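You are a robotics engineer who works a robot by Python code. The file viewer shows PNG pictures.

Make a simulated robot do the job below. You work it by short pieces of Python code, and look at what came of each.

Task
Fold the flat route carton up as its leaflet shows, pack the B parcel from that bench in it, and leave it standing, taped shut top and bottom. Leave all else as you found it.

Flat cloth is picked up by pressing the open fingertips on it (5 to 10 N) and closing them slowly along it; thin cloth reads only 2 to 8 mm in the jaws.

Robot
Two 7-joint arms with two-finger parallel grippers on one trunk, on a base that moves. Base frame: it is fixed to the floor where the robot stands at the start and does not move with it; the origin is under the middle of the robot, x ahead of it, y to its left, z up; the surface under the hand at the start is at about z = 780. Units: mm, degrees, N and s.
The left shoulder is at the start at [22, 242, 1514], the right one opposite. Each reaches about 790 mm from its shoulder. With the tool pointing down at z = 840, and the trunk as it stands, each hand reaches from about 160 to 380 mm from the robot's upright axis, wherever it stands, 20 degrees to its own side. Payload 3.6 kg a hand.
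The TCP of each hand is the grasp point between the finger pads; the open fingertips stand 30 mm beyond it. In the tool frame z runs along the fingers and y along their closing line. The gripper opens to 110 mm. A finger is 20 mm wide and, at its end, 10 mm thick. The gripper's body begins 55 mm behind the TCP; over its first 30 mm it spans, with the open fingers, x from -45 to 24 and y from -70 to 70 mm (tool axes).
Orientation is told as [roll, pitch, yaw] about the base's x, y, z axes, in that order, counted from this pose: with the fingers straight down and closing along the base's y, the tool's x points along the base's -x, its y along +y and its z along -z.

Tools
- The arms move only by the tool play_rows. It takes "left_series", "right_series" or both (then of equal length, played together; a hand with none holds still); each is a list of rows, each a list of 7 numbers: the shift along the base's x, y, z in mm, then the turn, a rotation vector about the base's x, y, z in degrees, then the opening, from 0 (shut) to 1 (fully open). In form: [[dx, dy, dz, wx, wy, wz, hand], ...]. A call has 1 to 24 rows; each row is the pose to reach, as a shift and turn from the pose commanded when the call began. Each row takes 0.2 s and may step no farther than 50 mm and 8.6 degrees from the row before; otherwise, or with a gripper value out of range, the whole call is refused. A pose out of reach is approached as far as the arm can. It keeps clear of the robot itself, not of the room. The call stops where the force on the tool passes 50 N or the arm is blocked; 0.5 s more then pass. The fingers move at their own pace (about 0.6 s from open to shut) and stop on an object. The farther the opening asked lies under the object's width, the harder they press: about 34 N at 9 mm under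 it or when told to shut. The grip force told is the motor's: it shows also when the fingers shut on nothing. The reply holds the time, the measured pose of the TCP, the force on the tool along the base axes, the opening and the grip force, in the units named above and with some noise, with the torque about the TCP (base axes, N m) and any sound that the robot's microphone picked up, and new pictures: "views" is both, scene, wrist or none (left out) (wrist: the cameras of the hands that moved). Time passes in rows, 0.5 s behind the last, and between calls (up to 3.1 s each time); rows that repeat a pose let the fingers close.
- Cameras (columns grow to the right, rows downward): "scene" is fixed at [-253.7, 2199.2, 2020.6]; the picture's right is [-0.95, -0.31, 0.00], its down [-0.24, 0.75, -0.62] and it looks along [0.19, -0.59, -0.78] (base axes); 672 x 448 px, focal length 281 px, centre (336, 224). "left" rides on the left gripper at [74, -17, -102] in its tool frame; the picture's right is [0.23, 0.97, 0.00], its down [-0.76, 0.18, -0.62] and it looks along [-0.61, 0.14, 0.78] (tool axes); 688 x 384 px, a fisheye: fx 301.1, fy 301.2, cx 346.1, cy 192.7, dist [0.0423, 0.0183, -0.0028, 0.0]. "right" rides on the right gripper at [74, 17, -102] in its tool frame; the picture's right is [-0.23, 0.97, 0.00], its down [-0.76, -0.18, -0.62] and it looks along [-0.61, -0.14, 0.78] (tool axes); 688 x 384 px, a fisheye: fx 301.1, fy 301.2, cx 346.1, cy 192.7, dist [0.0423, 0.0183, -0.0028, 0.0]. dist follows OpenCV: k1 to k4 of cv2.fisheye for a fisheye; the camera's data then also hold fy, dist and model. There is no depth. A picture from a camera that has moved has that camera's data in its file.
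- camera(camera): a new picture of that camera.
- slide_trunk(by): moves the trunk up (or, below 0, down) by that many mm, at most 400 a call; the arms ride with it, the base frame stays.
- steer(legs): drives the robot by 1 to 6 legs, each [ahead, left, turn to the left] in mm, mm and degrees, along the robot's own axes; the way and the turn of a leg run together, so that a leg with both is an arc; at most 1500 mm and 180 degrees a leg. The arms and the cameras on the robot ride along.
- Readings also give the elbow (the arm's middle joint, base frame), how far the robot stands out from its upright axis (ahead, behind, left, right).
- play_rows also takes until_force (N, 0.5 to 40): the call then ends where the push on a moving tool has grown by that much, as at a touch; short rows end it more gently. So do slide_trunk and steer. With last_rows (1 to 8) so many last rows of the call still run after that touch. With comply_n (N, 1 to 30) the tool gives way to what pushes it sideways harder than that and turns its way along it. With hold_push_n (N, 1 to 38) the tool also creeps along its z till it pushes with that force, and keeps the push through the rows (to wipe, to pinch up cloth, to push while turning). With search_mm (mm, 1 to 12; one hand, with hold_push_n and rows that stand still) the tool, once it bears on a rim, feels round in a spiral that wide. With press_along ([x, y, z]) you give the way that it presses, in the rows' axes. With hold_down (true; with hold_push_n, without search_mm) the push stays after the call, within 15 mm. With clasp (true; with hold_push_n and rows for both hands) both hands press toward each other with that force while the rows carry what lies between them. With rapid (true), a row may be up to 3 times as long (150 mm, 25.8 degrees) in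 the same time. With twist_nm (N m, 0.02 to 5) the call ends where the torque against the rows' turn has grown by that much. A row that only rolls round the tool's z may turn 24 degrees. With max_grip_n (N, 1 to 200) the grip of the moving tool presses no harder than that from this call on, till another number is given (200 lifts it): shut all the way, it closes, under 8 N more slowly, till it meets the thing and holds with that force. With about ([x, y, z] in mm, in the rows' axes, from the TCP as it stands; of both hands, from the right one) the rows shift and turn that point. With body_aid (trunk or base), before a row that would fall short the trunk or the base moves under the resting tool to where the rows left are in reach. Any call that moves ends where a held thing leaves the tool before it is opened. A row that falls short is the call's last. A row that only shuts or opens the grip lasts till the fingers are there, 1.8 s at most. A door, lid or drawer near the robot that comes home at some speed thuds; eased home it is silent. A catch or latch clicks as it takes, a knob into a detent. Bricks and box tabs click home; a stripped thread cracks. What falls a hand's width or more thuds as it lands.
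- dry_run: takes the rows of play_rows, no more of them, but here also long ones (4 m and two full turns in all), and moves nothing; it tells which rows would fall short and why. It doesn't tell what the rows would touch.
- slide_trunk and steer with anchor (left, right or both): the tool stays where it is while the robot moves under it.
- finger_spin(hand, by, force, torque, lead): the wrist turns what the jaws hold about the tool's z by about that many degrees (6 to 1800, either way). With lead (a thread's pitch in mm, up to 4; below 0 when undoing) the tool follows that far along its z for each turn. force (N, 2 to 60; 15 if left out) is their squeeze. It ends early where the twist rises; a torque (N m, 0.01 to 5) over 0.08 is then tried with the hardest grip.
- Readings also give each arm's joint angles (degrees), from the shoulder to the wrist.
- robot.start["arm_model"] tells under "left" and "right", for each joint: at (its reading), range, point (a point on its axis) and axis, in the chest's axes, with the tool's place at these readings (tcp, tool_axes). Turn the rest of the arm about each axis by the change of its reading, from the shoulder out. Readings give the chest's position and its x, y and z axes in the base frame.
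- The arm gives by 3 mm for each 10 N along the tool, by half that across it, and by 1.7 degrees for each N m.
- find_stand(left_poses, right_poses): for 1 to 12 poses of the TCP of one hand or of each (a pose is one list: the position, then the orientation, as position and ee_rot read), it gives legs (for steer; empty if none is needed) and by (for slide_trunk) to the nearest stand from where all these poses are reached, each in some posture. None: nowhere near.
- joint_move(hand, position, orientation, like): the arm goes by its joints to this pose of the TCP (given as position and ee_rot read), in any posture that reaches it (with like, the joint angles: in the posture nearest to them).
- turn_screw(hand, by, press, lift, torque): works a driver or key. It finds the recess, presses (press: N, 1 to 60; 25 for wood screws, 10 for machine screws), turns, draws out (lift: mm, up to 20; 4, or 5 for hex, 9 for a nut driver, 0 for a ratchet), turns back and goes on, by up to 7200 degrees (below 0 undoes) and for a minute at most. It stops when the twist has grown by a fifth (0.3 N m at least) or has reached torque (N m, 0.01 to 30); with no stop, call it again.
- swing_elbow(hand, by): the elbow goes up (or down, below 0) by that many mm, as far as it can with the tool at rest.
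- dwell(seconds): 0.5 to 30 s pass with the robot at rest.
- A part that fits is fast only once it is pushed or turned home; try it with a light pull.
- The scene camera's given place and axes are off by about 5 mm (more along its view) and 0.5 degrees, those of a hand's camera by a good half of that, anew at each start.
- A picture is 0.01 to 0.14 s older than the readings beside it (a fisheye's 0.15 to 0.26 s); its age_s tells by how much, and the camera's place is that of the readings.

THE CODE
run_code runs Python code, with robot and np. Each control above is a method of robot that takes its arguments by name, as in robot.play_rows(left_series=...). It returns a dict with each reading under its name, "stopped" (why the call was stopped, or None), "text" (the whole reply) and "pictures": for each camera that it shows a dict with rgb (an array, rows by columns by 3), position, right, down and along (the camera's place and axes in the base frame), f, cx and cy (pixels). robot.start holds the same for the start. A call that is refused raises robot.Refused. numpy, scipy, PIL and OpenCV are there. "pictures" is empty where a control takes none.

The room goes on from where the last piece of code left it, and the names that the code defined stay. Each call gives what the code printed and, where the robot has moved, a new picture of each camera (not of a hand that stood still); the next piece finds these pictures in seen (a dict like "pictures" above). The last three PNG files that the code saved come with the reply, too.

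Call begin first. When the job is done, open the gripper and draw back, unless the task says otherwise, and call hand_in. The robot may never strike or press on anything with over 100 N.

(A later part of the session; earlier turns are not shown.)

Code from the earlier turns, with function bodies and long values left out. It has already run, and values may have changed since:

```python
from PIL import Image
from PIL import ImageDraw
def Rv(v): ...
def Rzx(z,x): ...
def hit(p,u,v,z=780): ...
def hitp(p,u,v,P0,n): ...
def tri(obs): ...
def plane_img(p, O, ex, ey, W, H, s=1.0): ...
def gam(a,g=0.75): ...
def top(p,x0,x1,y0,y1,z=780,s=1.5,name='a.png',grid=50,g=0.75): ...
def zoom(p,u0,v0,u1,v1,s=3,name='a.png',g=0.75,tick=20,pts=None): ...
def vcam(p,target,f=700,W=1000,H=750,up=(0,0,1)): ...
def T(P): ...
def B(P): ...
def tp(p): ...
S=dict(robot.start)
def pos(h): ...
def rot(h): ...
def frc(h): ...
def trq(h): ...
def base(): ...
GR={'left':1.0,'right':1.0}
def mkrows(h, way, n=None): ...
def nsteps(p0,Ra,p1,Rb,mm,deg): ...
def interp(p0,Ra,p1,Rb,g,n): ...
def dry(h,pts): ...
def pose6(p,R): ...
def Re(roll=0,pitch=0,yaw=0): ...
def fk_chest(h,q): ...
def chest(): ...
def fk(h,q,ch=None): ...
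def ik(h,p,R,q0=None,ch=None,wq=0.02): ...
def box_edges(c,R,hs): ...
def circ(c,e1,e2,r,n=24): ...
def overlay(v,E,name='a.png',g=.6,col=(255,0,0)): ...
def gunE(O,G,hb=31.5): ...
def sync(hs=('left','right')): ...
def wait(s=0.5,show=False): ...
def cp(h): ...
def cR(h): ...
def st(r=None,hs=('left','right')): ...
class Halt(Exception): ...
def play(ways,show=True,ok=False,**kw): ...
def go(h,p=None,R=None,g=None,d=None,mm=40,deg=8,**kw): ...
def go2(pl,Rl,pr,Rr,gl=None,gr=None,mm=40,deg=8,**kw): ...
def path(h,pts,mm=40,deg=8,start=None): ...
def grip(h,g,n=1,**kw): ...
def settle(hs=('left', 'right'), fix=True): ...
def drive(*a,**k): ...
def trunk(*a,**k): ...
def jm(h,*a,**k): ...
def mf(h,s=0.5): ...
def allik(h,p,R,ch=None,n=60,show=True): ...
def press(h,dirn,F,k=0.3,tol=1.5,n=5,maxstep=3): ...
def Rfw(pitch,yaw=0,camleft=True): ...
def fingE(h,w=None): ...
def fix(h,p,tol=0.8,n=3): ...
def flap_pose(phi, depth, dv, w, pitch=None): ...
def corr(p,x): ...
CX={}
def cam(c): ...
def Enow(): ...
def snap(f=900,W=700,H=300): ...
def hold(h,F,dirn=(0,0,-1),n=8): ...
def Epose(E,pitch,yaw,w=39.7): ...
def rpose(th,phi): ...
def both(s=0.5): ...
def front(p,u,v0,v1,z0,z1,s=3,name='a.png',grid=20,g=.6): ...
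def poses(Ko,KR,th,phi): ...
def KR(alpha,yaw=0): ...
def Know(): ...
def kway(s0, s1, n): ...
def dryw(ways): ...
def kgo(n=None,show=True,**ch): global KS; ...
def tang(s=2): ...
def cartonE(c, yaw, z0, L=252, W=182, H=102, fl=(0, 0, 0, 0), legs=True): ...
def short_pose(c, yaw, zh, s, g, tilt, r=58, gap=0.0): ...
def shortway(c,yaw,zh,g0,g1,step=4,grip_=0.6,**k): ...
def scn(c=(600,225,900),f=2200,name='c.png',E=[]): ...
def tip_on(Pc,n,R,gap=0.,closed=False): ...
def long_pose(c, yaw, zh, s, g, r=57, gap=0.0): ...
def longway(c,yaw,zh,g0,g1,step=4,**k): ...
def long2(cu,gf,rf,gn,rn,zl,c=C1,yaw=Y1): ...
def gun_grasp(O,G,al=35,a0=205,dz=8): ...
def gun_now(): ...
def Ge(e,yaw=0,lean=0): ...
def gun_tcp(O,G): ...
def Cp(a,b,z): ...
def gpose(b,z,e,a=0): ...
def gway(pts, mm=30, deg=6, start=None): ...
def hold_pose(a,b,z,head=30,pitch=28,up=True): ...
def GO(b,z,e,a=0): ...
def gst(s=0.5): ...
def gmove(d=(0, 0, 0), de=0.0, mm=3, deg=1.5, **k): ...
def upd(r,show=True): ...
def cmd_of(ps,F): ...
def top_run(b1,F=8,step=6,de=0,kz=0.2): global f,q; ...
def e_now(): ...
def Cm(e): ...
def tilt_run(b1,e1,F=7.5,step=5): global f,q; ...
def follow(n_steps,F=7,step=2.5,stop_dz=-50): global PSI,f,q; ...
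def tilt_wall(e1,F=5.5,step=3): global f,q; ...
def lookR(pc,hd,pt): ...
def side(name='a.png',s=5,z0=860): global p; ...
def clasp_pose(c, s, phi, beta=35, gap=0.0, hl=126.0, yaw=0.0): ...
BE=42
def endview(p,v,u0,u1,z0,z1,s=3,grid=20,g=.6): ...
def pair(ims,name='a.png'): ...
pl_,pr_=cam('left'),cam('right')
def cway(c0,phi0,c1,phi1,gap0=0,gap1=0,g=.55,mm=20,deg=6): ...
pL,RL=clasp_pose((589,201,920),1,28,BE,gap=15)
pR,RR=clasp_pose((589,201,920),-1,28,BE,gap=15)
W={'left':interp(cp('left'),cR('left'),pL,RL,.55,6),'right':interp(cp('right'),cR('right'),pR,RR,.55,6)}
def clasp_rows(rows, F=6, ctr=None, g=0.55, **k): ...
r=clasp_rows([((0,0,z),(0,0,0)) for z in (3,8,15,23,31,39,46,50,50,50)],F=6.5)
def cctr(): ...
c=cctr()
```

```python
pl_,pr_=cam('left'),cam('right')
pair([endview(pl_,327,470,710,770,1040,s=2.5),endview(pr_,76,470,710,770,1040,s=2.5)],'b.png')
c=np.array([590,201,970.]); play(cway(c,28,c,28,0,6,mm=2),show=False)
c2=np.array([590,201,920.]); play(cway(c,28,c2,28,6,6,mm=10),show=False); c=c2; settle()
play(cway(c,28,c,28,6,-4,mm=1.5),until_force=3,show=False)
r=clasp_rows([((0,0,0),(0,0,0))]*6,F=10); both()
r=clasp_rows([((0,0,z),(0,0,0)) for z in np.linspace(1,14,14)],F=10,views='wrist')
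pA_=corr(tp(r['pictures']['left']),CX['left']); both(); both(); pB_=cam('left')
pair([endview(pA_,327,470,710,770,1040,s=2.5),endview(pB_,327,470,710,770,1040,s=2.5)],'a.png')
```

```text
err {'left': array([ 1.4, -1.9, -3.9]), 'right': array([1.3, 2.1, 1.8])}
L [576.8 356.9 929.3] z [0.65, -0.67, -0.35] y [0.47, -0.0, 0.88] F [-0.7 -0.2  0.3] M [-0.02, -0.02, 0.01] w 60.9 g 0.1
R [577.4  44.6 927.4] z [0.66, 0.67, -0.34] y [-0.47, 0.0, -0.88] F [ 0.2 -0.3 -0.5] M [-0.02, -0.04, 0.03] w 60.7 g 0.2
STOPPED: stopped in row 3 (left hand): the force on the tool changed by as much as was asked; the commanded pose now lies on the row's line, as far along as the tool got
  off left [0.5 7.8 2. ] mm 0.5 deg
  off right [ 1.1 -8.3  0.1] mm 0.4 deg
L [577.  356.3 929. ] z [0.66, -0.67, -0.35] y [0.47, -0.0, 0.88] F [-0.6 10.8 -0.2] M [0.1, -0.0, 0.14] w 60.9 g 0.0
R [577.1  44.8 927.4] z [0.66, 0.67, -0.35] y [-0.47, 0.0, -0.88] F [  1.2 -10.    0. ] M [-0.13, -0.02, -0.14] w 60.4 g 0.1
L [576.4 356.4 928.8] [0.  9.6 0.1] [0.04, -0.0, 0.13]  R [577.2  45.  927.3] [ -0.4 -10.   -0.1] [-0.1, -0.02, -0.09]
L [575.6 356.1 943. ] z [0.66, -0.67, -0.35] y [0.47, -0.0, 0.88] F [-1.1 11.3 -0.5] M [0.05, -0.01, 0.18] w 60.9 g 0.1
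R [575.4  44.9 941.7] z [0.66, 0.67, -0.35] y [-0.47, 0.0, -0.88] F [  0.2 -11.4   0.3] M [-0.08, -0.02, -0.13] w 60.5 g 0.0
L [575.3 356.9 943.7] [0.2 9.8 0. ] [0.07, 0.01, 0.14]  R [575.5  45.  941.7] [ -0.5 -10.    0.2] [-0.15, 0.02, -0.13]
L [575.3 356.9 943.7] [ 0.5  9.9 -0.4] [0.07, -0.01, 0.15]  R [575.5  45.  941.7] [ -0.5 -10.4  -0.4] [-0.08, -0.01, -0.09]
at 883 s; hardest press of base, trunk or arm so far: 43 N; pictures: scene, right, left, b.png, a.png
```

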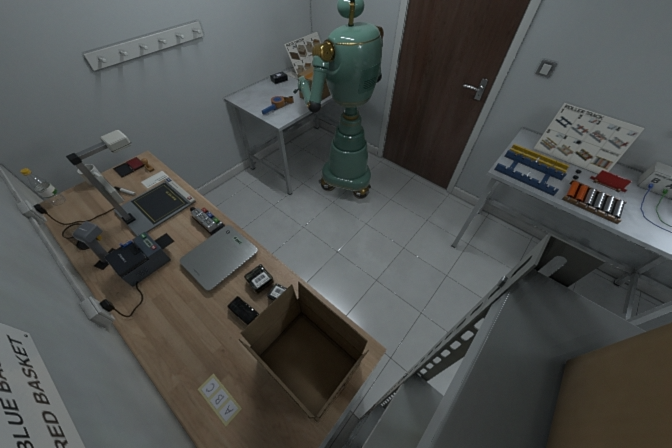

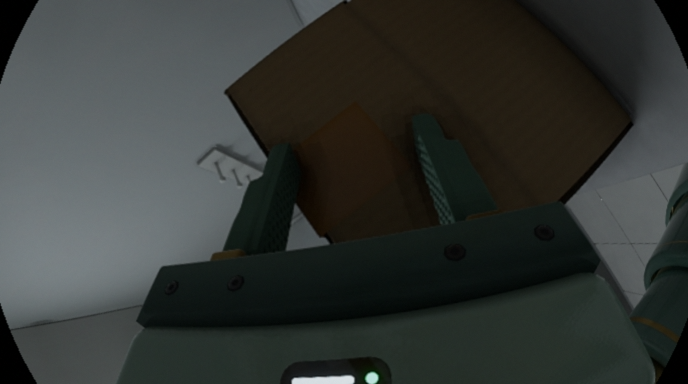

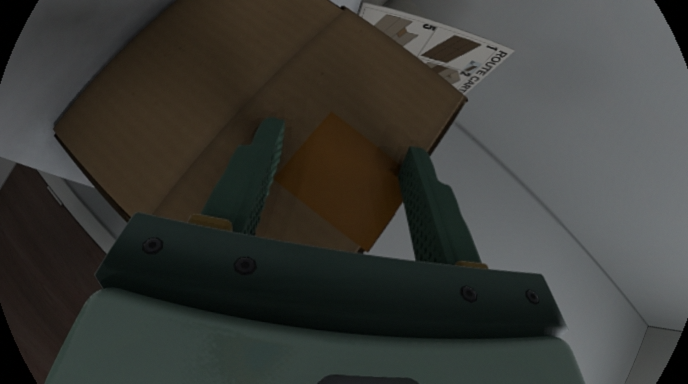

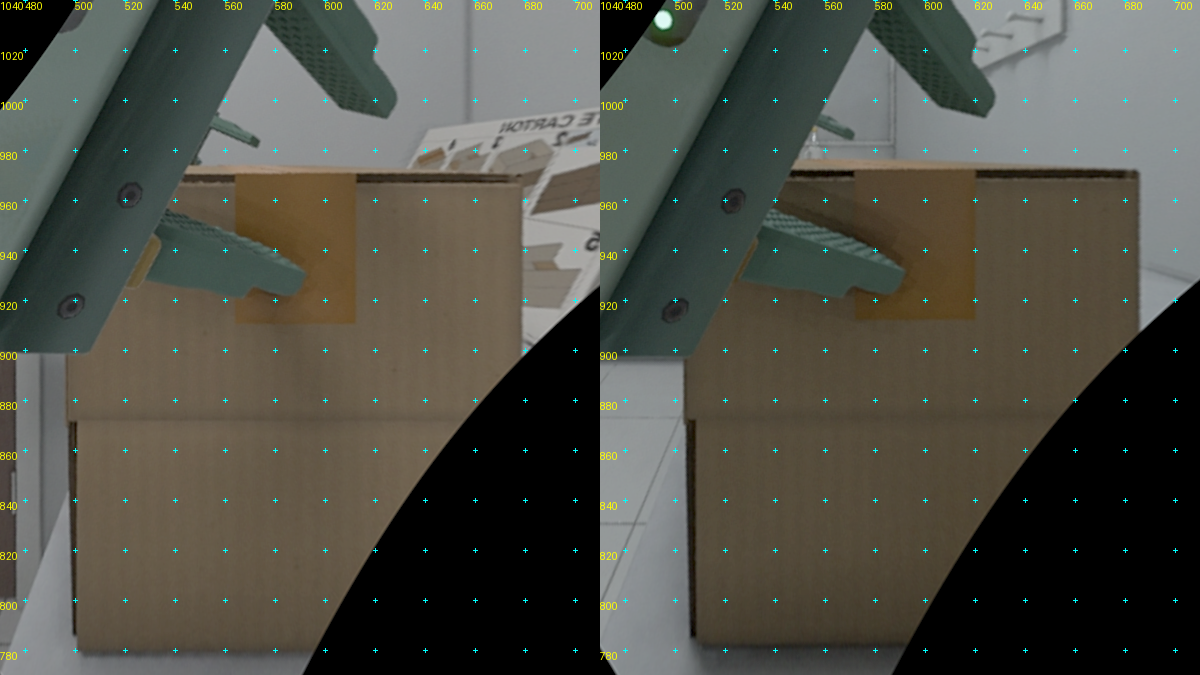

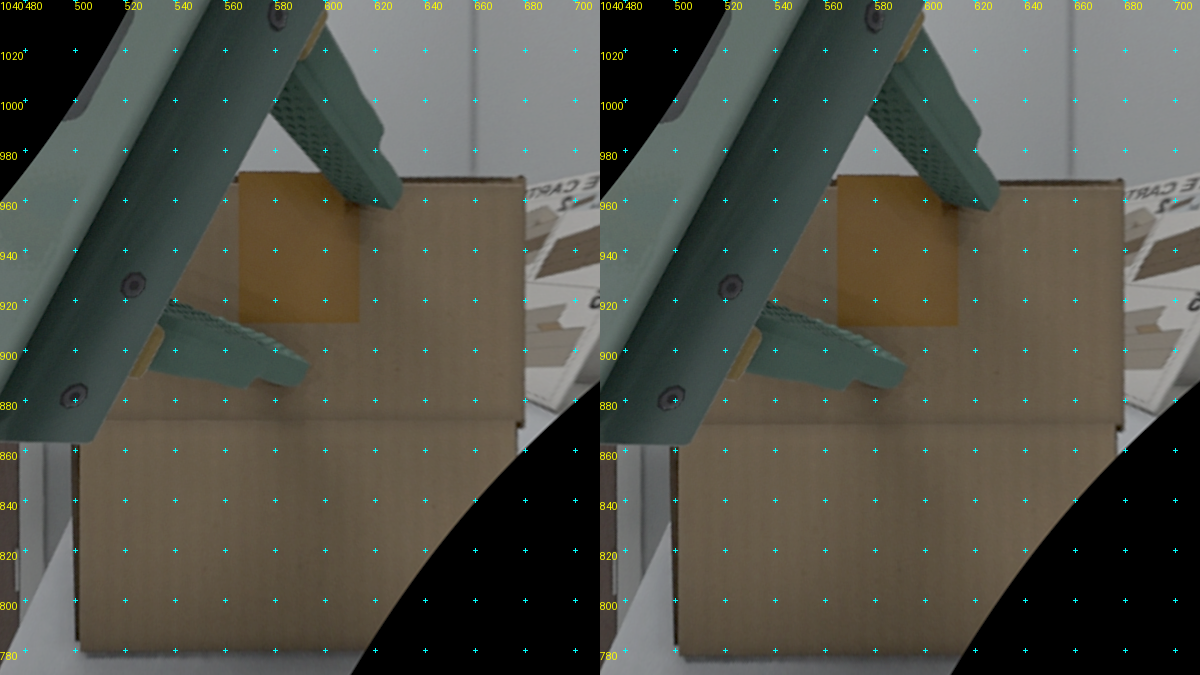

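```python
def rows2(ds,**k):
    ser=[[float(x) for x in list(B(np.array(d,float)))+[0,0,0,GR['left']]] for d in ds]
    r=robot.play_rows(left_series=ser,right_series=ser,**k); upd(r,False); sync(); st(r); return r
both()
r=rows2([(0,0,-z) for z in (4,8,12)],until_force=2.5); both(); both()
r=rows2([(0,0,-10)]); both()
```

```text
L [575.3 356.9 943.7] [ 0.   9.5 -0.4] [0.05, 0.02, 0.2]  R [575.5  45.  941.7] [ -0.4 -10.    0.5] [-0.11, -0.0, -0.1]
L [576.2 356.3 931.1] z [0.66, -0.67, -0.35] y [0.47, -0.0, 0.88] F [-0.1 11.2  0.4] M [0.06, -0.02, 0.15] w 60.9 g 0.1
R [576.5  44.8 929.3] z [0.66, 0.67, -0.35] y [-0.47, 0.0, -0.88] F [ -0.4 -10.2  -0.5] M [-0.13, -0.02, -0.16] w 60.5 g 0.0
L [576.2 356.3 931.1] [-0.3 10.8  0.3] [0.05, -0.03, 0.16]  R [576.5  44.8 929.3] [  0.  -10.1   0.1] [-0.12, 0.0, -0.07]
L [576.2 356.3 931.1] [ 0.1 10.9  0.1] [0.05, 0.0, 0.15]  R [576.5  44.8 929.3] [ -0.2 -10.3  -0.3] [-0.12, 0.01, -0.13]
L [577.6 356.  922.2] z [0.65, -0.67, -0.35] y [0.47, -0.0, 0.88] F [0.3 8.2 0. ] M [0.08, -0.01, 0.19] w 60.9 g 0.0
R [575.2  46.2 918.6] z [0.66, 0.67, -0.35] y [-0.47, 0.0, -0.89] F [ 0.4 -9.4 -0.4] M [-0.11, 0.04, -0.13] w 60.5 g 0.0
L [577.4 356.  922. ] [ 0.6  9.2 -0.1] [0.08, -0.01, 0.12]  R [575.1  46.3 918.6] [-0.  -9.3  0.2] [-0.15, -0.01, -0.11]
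at 887 s; hardest press of base, trunk or arm so far: 43 N; pictures: scene, right, left
```

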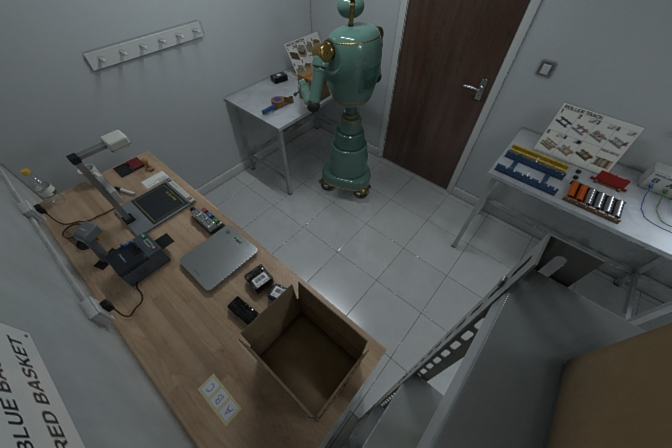

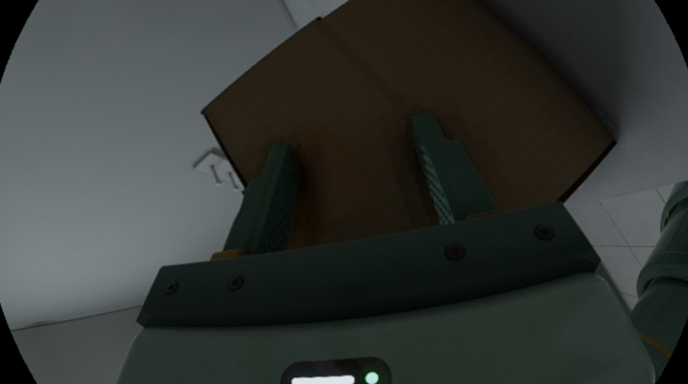

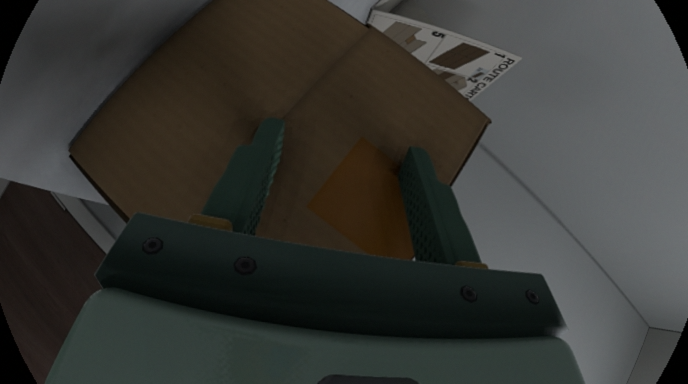

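```python
c=cctr(); print(c)
c=np.array([590,201,915.])
play(cway(c,28,c,28,2,14,mm=3),show=False)
def clasp_pose(c,s,phi,beta=35,gap=0.,hl=126.,yaw=0.):
    Y=Rv([0,0,yaw])@Rv([0,phi,0]); b=np.radians(beta)
    R=Y@Rzx((np.cos(b),-s*np.sin(b),0),(-np.sin(b),-s*np.cos(b),0))
    R=R@Rv([0,0,180]) if False else Y@Rzx((np.cos(b),-s*np.sin(b),0),(np.sin(b),s*np.cos(b),0))
    Pc=np.array(c,float)+Y@[0,s*(hl+gap),0]
    return Pc-30*R[:,2]+10*R[:,0]*(1 if beta<85 else 0),R
for h,s in(('left',1),('right',-1)):
    q0=S[h+'_joint angles']
    for be,phi in[(60,28),(75,28),(90,28),(90,-30),(90,-90),(90,90)]:
        pp,RR=clasp_pose(c,s,phi,be)
        qq,e=ik(h,pp,RR,q0=q0); print(h,be,phi,'x',np.round(RR[:,0],2),np.round(qq),round(e,1),fk(h,qq)[2][3],fk(h,qq)[2][5])
```

```text
[590.1 201.1 913. ]
left 60 28 x [ 0.8  0.5 -0.4] [  -7.   23.  -10.  104.  105.  -49. -130.] 0.0 [230.9 621.1 998.8] [500.6 522.5 962.6]
left 75 28 x [ 0.8  0.3 -0.5] [   1.   20.   -6.   89.  125.  -74. -135.] 0.0 [270.  599.4 992. ] [548.3 542.1 937.2]
left 90 28 x [ 0.9  0.  -0.5] [  10.   18.   -7.   74.  140.  -96. -134.] 0.0 [314.7 585.2 995.5] [590. 547. 915.]
left 90 -30 x [0.9 0.  0.5] [ 35.  45. -70.  74. -28.  67. -89.] 0.0 [ 399.   680.7 1086.5] [590. 547. 915.]
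left 90 -90 x [0. 0. 1.] [  31.   44.  -63.   74.  -35.   68. -145.] 0.0 [ 387.6  677.7 1075.5] [589.9 547.  915.1]
left 90 90 x [ 0.  0. -1.] [ 12.  24. -15.  74. 145. -89. -77.] 0.0 [ 321.7  607.7 1004.9] [590. 547. 915.]
right 60 28 x [ 0.8 -0.5 -0.4] [   9.   16.   -1.   85.  116.  -85. -126.] 0.0 [216.8 -70.2 991.5] [ 500.5 -120.5  962.5]
right 75 28 x [ 0.8 -0.3 -0.5] [  21.   16.   -3.   65.  133. -106. -128.] 0.0 [ 275.   -75.2 1007.9] [ 548.2 -140.1  937.2]
right 90 28 x [ 0.9 -0.  -0.5] [  34.   13.   -5.   40.  147. -131. -125.] 0.0 [ 339.   -70.1 1038.5] [ 589.9 -145.   915. ]
right 90 -30 x [ 0.9 -0.   0.5] [  35.    5.   18.   40.  137. -149. -170.] 0.1 [ 349.1  -39.2 1036. ] [ 589.9 -145.   915. ]
right 90 -90 x [ 0. -0.  1.] [  22.   -1.   21.   85.  156. -162. -170.] 137.6 [291.1   1.  998.4] [ 544.2 -137.6 1022.6]
right 90 90 x [ 0. -0. -1.] [  35.   16.  -15.   40.  153. -125.  -67.] 0.0 [ 337.6  -82.6 1042.5] [ 589.9 -145.   915. ]
at 889 s; hardest press of base, trunk or arm so far: 43 N; pictures: scene, right, left
```

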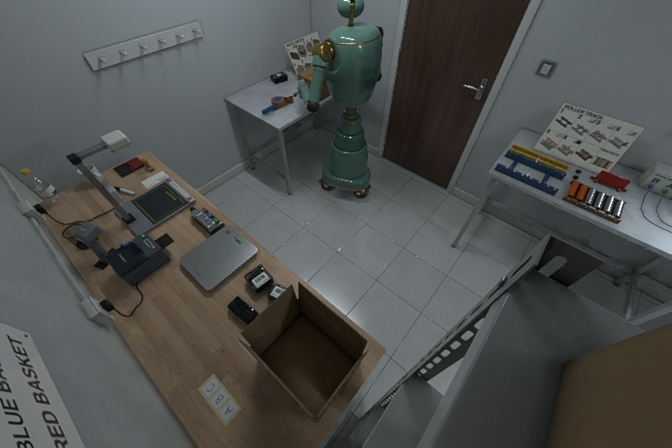

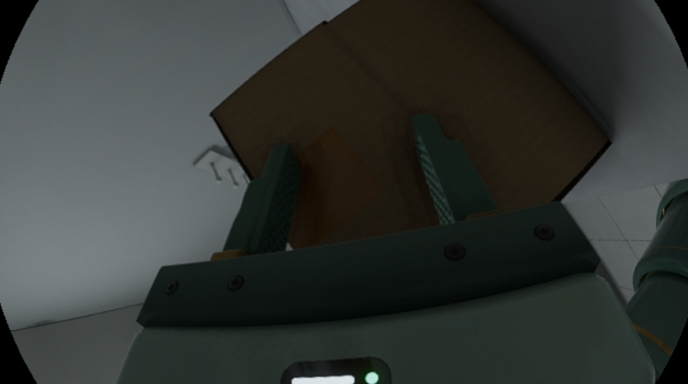

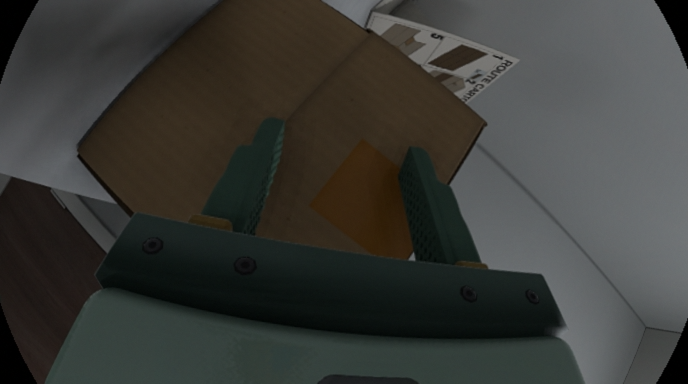

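```python
def cway2(a,b,g=.55,mm=20,deg=6):
    # a,b=(c,phi,beta,gap)
    a=[np.array(x,float) for x in a]; b=[np.array(x,float) for x in b]
    n=int(max(1,np.ceil(max(np.linalg.norm(b[0]-a[0])/mm,np.hypot(b[1]-a[1],b[2]-a[2])/deg,abs(b[3]-a[3])/mm))))
    W={'left':[],'right':[]}
    for t in np.linspace(0,1,n+1)[1:]:
        x=[p+(q_-p)*t for p,q_ in zip(a,b)]
        for h,s in(('left',1),('right',-1)): W[h].append(clasp_pose(x[0],s,float(x[1]),float(x[2]),float(x[3]))+(g,))
    return W
play(cway2((c,28,42,14),(c+[0,0,20],50,50,35)),show=False)
drive(190,255,3,anchor='both'); base()
W=cway2((c+[0,0,20],50,50,35),(c+[0,0,5],90,90,20))
if dryw(W): play(W); settle()
base()
```

```text
L [581.6 389.7 942.4] z [0.41, -0.77, -0.49] y [0.77, 0.0, 0.64] F [ 1.1 -1.4 -0.3] M [-0.01, 0.01, -0.01] w 60.9 g 0.0
R [586.3  16.1 942. ] z [0.41, 0.77, -0.49] y [-0.76, -0.01, -0.65] F [-0.7 -0.7 -0.4] M [0.01, -0.04, -0.02] w 60.5 g 0.1
base [190.9 256.9] head 3.0 chest [ 218.8  256.9 1289.5] travel [-403.0, 360.0]
left q [6.7, 37.9, -28.6, 114.1, 83.7, -51.0, -76.2] elbow [ 254.5  678.3 1035.4]
right q [-10.3, 29.8, 9.4, 110.5, 106.6, -78.1, -90.7] elbow [ 220.  -140.3 1022.8]
base [190.9 256.9] head 3.0 chest [ 218.5  257.1 1289.5] travel [-403.0, 360.0]
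left q [6.7, 37.9, -28.6, 114.1, 83.7, -51.0, -76.2] elbow [ 254.5  678.3 1035.4]
right q [-10.3, 29.8, 9.3, 110.4, 106.7, -78.1, -90.7] elbow [ 220.  -140.3 1022.8]
every row is in reach
L [590.5 377.5 921.1] z [0.0, -1.0, 0.0] y [1.0, 0.0, 0.0] F [ 0.5  0.3 -0.5] M [-0.02, -0.01, 0.0] w 60.9 g 0.0
R [589.7  23.4 921.2] z [0.0, 1.0, 0.0] y [-1.0, 0.0, 0.0] F [-0.6 -0.  -0.9] M [-0.0, 0.03, 0.0] w 60.5 g 0.0
err {'left': array([ 0.7, -1. , -0.2]), 'right': array([-0. , -1.7,  1.2])}
base [190.9 256.9] head 3.0 chest [ 217.3  256.9 1290.4] travel [-403.0, 360.0]
left q [20.4, 25.7, -31.5, 71.4, 151.5, -89.2, -79.2] elbow [ 320.9  627.2 1022.1]
right q [11.5, 32.0, -9.6, 67.0, 160.2, -111.6, -70.5] elbow [ 322.1 -140.2 1030.5]
at 897 s; hardest press of base, trunk or arm so far: 43 N; pictures: scene, right, left
```

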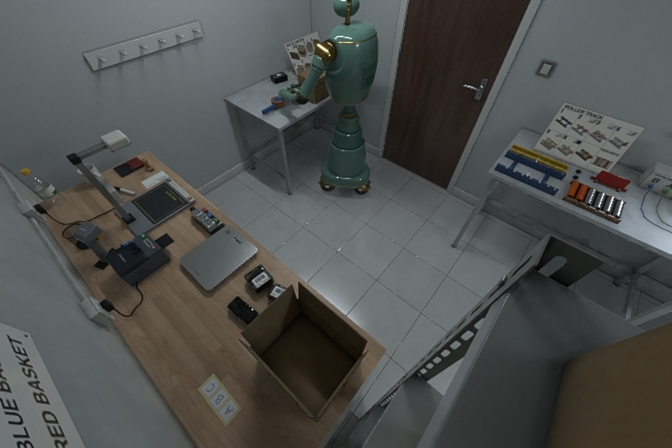

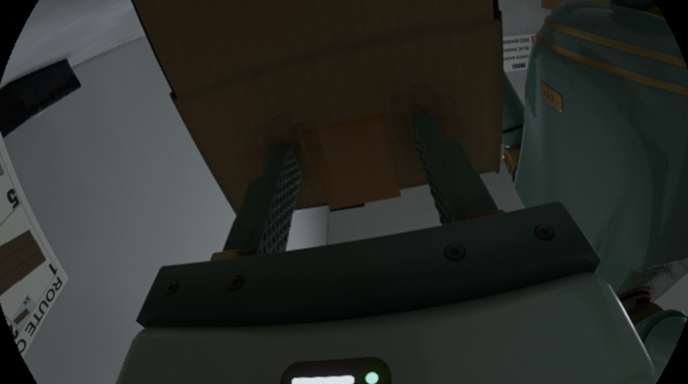

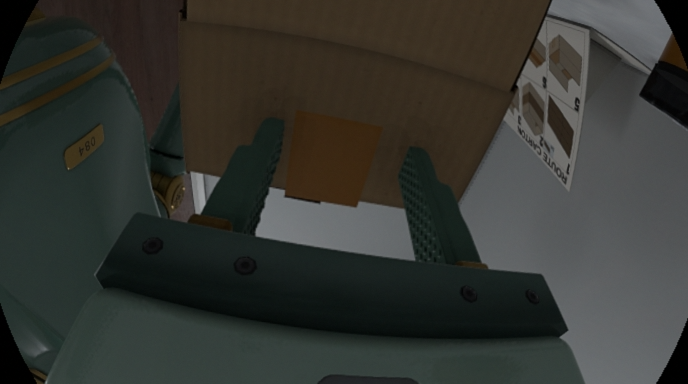

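```python
c1=np.array([591,201,910.])
play(cway2((c+[0,0,5],90,90,20),(c1,90,90,7),g=.8,mm=5),show=False); settle()
play(cway2((c1,90,90,7),(c1,90,90,-5),g=.8,mm=1.5),until_force=3,show=False)
r=clasp_rows([((0,0,0),(0,0,0))]*6,F=8,g=.8); both()
pA_=cam('left')
r=clasp_rows([((0,0,z),(0,0,0)) for z in np.linspace(1,14,8)],F=8,g=.8); both(); both(); pB_=cam('left')
pair([endview(pA_,327,470,710,770,1040,s=2.5),endview(pB_,327,470,710,770,1040,s=2.5)],'a.png')
```

```text
err {'left': array([-1.5,  2.9,  2.1]), 'right': array([ 0.9,  0.9, -0.5])}
L [591.6 358.  909.2] z [0.0, -1.0, -0.0] y [1.0, -0.0, 0.0] F [ 0.4 -0.4 -0.3] M [-0.03, 0.01, -0.01] w 87.7 g 0.4
R [590.6  42.1 910.4] z [0.0, 1.0, -0.0] y [-1.0, 0.0, -0.01] F [-0.2 -0.1  1. ] M [-0.01, -0.04, -0.02] w 87.6 g 0.0
STOPPED: stopped in row 5 (left hand): the force on the tool changed by as much as was asked; the commanded pose now lies on the row's line, as far along as the tool got
  off left [ 0.6  6.  -0.8] mm 0.2 deg
  off right [-0.4 -7.9  0.4] mm 0.6 deg
L [591.3 358.  909.1] z [0.0, -1.0, -0.0] y [1.0, -0.0, 0.0] F [-0.   7.8  1. ] M [-0.05, 0.04, -0.11] w 87.8 g 0.1
R [590.3  41.4 911.1] z [0.01, 1.0, -0.0] y [-1.0, 0.01, -0.01] F [-0.3 -7.7 -0.1] M [-0.04, -0.02, 0.01] w 87.6 g 0.5
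L [591.9 357.9 909.1] [-1.2  8.3  1.9] [-0.09, 0.05, -0.16]  R [590.4  41.3 911.2] [ 0.5 -8.  -0.6] [-0.01, -0.0, -0.02]
L [591.7 358.  923.3] z [-0.0, -1.0, -0.0] y [1.0, -0.0, 0.0] F [-0.3  7.1 -0.6] M [0.02, -0.04, -0.2] w 87.8 g 0.0
R [588.7  42.9 925.5] z [0.0, 1.0, -0.0] y [-1.0, 0.0, -0.01] F [-0.1 -7.6 -1. ] M [-0.01, 0.01, 0.03] w 87.6 g 0.2
L [592.  357.7 923.3] [-0.6  6.9 -0.7] [-0.02, -0.05, -0.13]  R [591.9  42.5 923.5] [ 0.2 -7.4 -1.4] [0.04, -0.01, 0.11]
L [592.  357.7 923.4] [ 0.   6.4 -0.2] [0.01, 0.01, -0.12]  R [591.9  42.5 923.6] [ 0.3 -6.5 -0.7] [0.03, 0.04, 0.08]
at 906 s; hardest press of base, trunk or arm so far: 43 N; pictures: scene, right, left, a.png
```

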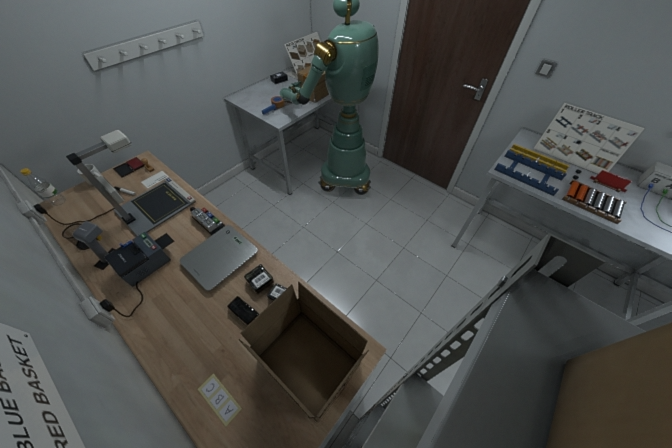

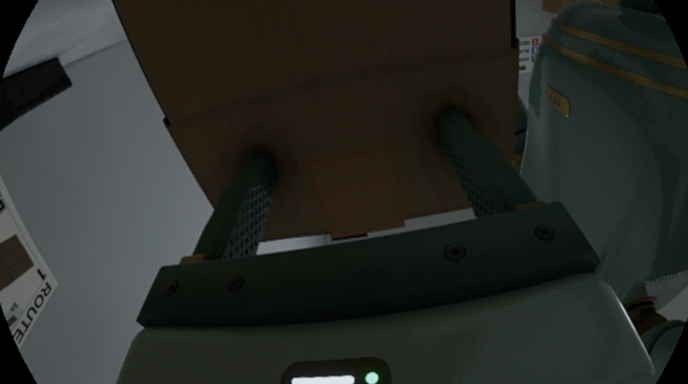

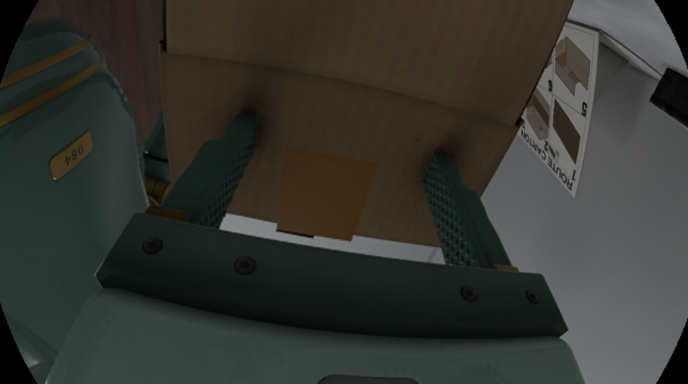

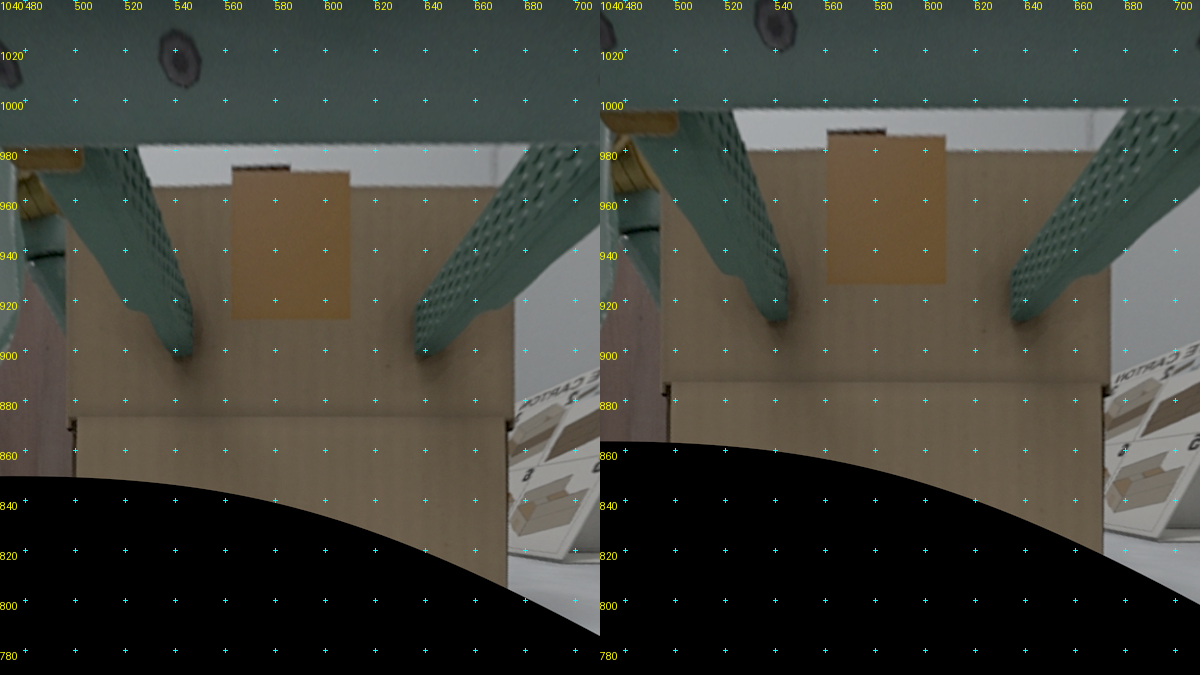

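```python
def cctr(): return (pos('left')+pos('right'))/2
c=cctr(); d=np.array([607,220,960.])-c
r=clasp_rows([(d*t,(0,0,0)) for t in list(np.linspace(0,1,11)[1:])+[1,1]],F=9,g=.8); both(); c=cctr(); print(c); base()
W={h:[(cp(h),Rv([0,a,0])@cR(h),.8) for a in np.linspace(0,180,25)[1:]] for h in('left','right')}
dryw(W)
W={h:W[h][::2]+[(cp(h)+[-12,0,-z],W[h][-1][1],.8) for z in np.linspace(0,118,8)] for h in W}
dryw(W)
scn(c=(590,230,920),f=3000)
```

```text
L [607.1 378.7 959.2] z [0.0, -1.0, -0.0] y [1.0, -0.0, 0.0] F [ 0.1  9.1 -1.4] M [-0.03, 0.04, -0.14] w 87.8 g 0.0
R [604.9  62.3 961.2] z [0.0, 1.0, -0.0] y [-1.0, 0.0, -0.01] F [ 0.8 -7.7 -1.2] M [0.04, 0.05, 0.04] w 87.6 g 0.1
L [606.6 379.2 959.9] [-0.3  9.  -0.7] [-0.08, 0.01, -0.16]  R [606.4  63.  959.9] [ 0.2 -9.4 -1. ] [-0.05, -0.01, 0.1]
[606.5 221.1 959.9]
base [190.9 256.9] head 3.0 chest [ 217.4  256.8 1290.4] travel [-404.0, 360.0]
left q [22.6, 27.2, -30.8, 76.2, 150.8, -87.3, -73.6] elbow [ 335.   636.1 1025.2]
right q [11.8, 30.8, -9.4, 77.6, 154.4, -103.1, -66.0] elbow [ 324.1 -137.1 1026.5]
every row is in reach
every row is in reach
at 909 s; hardest press of base, trunk or arm so far: 43 N; pictures: scene, right, left, c.png
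```

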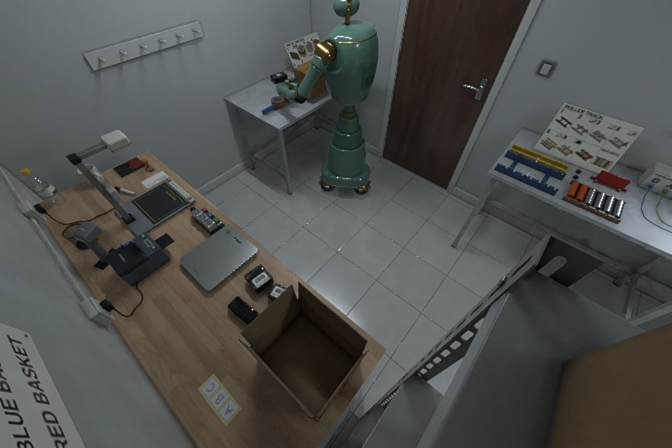

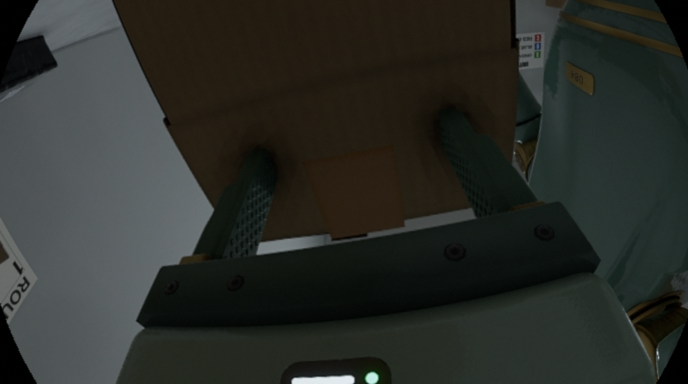

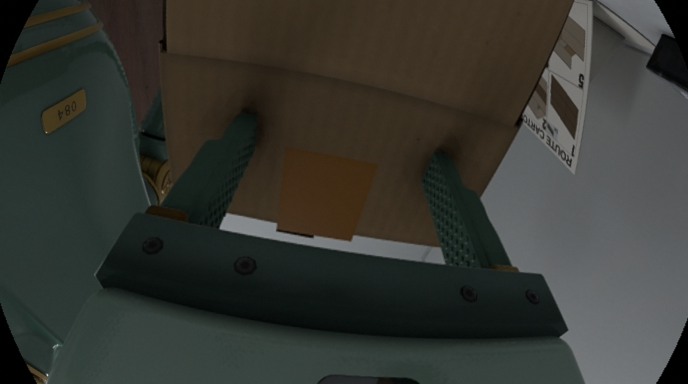

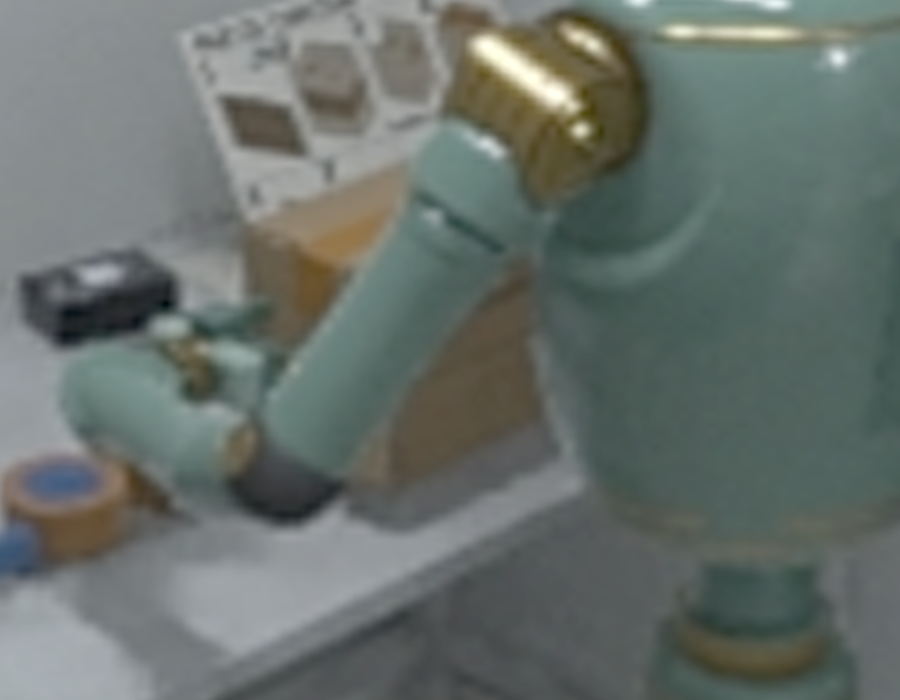

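```python
r=clasp_rows([((0,0,0),(0,a,0)) for a in list(np.linspace(0,90,19)[1:])+[90]],F=9,g=.8); both(); base()
scn(c=(590,230,920),f=3000)
```

```text
L [603.3 379.5 961.1] z [0.0, -1.0, -0.0] y [-0.01, 0.0, -1.0] F [-0.2  9.  -0.7] M [0.03, 0.02, 0.0] w 87.8 g 0.0
R [607.3  62.1 960.8] z [-0.0, 1.0, 0.0] y [-0.01, -0.0, 1.0] F [-0.5 -8.4 -0.3] M [0.04, -0.04, 0.03] w 87.6 g 0.2
L [603.6 379.8 961. ] [-0.6  7.6 -0.7] [-0.0, 0.05, -0.03]  R [606.7  62.1 961. ] [-0.  -8.2 -0.3] [-0.03, -0.01, 0.02]
base [190.9 256.9] head 3.0 chest [ 217.3  256.9 1290.4] travel [-404.0, 360.0]
left q [31.1, 36.2, -50.9, 77.2, 164.7, -75.6, 3.4] elbow [ 351.4  673.5 1060. ]
right q [16.4, 41.6, -27.3, 77.4, 165.2, -91.0, 10.8] elbow [ 339.  -175.4 1056.2]
at 914 s; hardest press of base, trunk or arm so far: 43 N; pictures: scene, right, left, c.png
```

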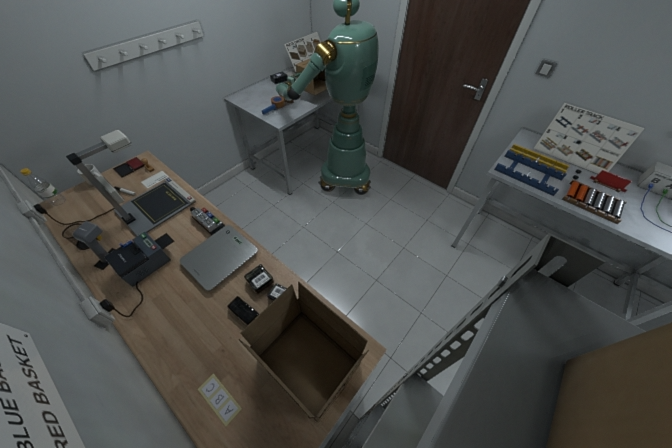

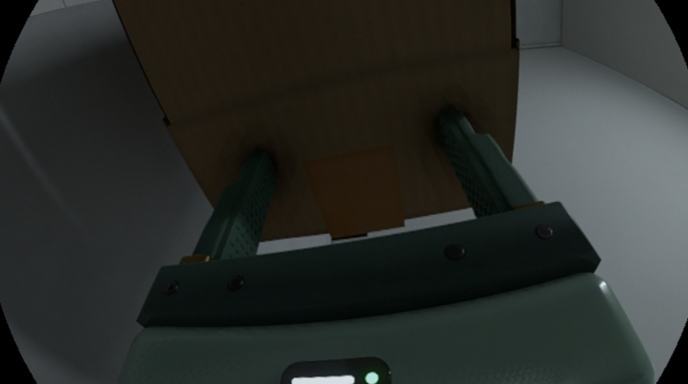

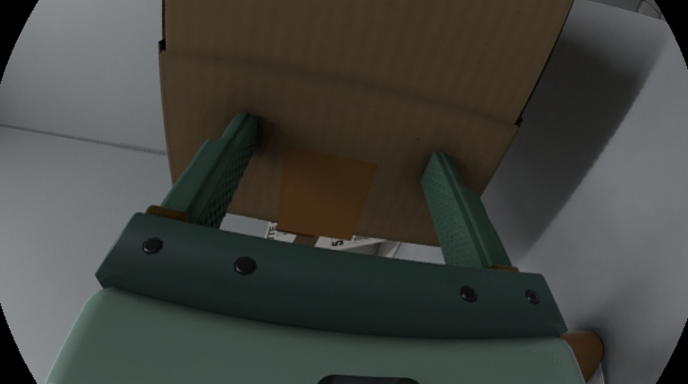

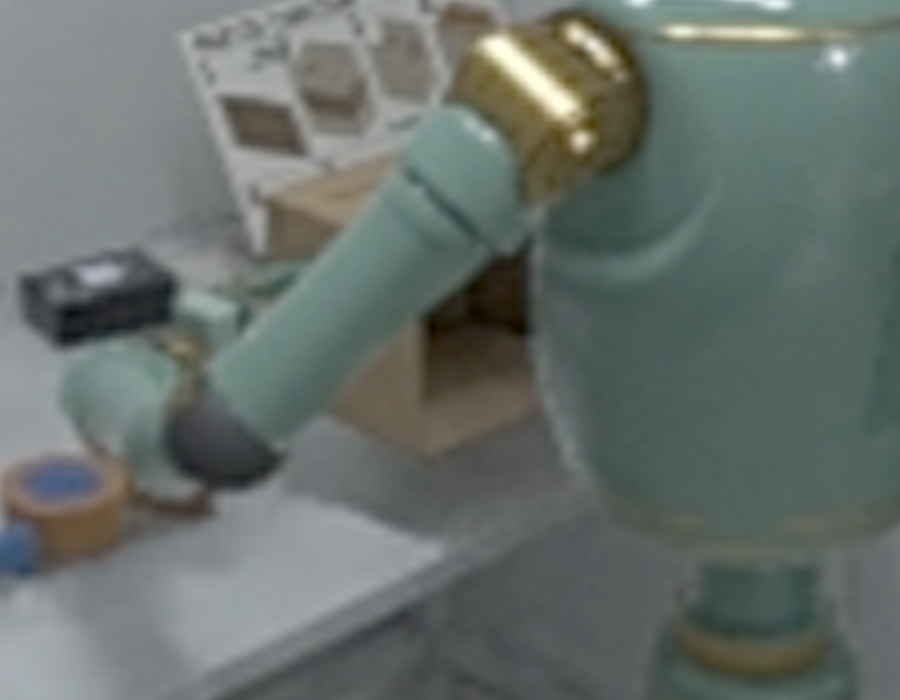

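```python
W={h:[(cp(h),Rv([0,a,0])@cR(h),.8) for a in np.linspace(0,90,19)[1:]] for h in('left','right')}
if dryw(W):
    r=clasp_rows([((0,0,0),(0,a,0)) for a in list(np.linspace(0,90,19)[1:])+[90]],F=9,g=.8); both(); base()
c=cctr(); d=np.array([578,180,850.])-c
W={h:[(cp(h)+d*t,cR(h),.8) for t in np.linspace(0,1,10)[1:]] for h in('left','right')}; dryw(W)
scn(c=(590,230,920),f=3000)
```

```text
every row is in reach
L [603.8 379.5 960.7] z [0.0, -1.0, -0.0] y [-1.0, 0.0, -0.0] F [-0.5  8.6 -0.8] M [0.04, -0.02, -0.08] w 87.8 g 0.3
R [605.1  61.6 959.1] z [0.0, 1.0, -0.0] y [1.0, -0.0, 0.01] F [ 0.  -9.  -0.5] M [0.05, -0.02, 0.08] w 87.6 g 0.1
L [603.  379.5 961. ] [-0.2  8.5 -0.9] [0.06, -0.06, -0.07]  R [604.6  61.6 959.1] [ 0.1 -8.8 -0.7] [0.06, -0.01, 0.12]
base [190.9 256.9] head 3.0 chest [ 217.4  256.8 1290.8] travel [-404.0, 360.0]
left q [31.5, 36.5, -51.8, 77.2, 165.3, -75.3, 92.5] elbow [ 354.3  675.6 1061.4]
right q [15.5, 41.0, -26.0, 77.5, 164.3, -91.4, 101.0] elbow [ 336.1 -173.  1058.7]
every row is in reach
at 918 s; hardest press of base, trunk or arm so far: 43 N; pictures: scene, right, left, c.png
```

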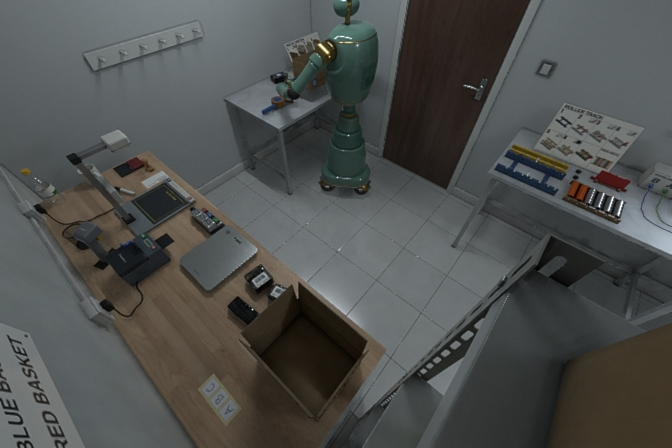

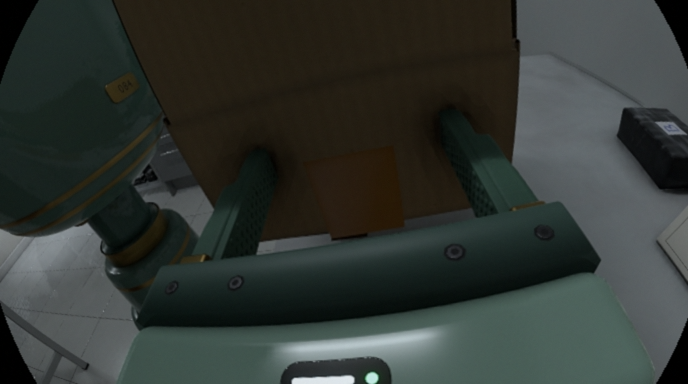

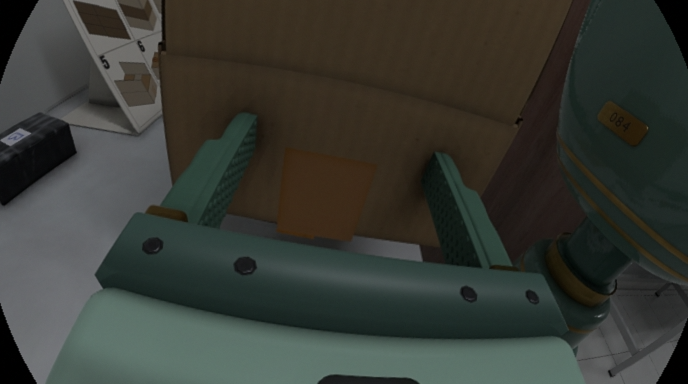

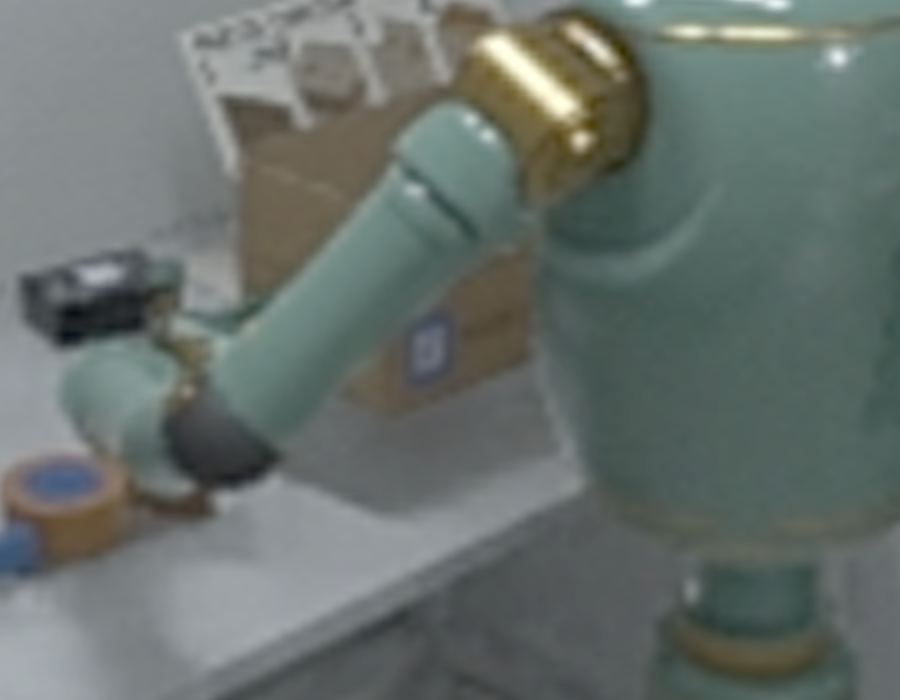

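```python
c=cctr(); d=np.array([578,180,905.])-c
r=clasp_rows([(d*t,(0,0,0)) for t in list(np.linspace(0,1,11)[1:])+[1]],F=8,g=.8); both()
c=cctr(); d=np.array([578,180,854.])-c
r=clasp_rows([(d*t,(0,0,0)) for t in list(np.linspace(0,1,13)[1:])+[1]],F=8,g=.8); both(); base()
scn(c=(590,330,860),f=3500)
```

```text
L [579.1 337.5 905.7] z [-0.0, -1.0, -0.0] y [-1.0, 0.0, -0.0] F [-0.   8.  -0.3] M [0.08, -0.01, -0.12] w 87.8 g 0.1
R [578.6  22.2 905.2] z [0.0, 1.0, -0.0] y [1.0, 0.0, 0.01] F [ 0.7 -8.5 -0.6] M [0.03, -0.03, 0.07] w 87.6 g 0.5
L [579.  337.6 905.7] [-0.5  8.5 -0.7] [0.01, 0.0, -0.11]  R [578.8  22.4 905.5] [ 0.2 -8.4 -0.4] [0.02, 0.03, 0.07]
L [577.7 338.1 854.3] z [0.0, -1.0, -0.0] y [-1.0, 0.0, -0.0] F [ 0.1  8.6 -1.2] M [0.03, 0.04, -0.13] w 87.8 g 0.3
R [579.4  21.8 852.7] z [0.0, 1.0, -0.0] y [1.0, -0.0, 0.01] F [ 0.9 -7.8  0.1] M [0.02, -0.05, 0.01] w 87.6 g 0.5
L [577.6 338.2 854.3] [-0.2  8.  -0.8] [0.03, 0.02, -0.12]  R [579.5  21.8 852.7] [ 0.1 -8.1 -0.7] [0.06, 0.02, 0.05]
base [190.9 256.9] head 3.0 chest [ 217.3  256.8 1290.9] travel [-404.0, 360.0]
left q [27.5, 22.2, -52.2, 54.5, 164.4, -83.4, 80.6] elbow [ 351.5  604.2 1025.3]
right q [18.0, 29.7, -19.3, 45.6, 165.2, -117.4, 95.9] elbow [ 353.7 -122.8 1027.9]
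at 925 s; hardest press of base, trunk or arm so far: 43 N; pictures: scene, right, left, c.png
```

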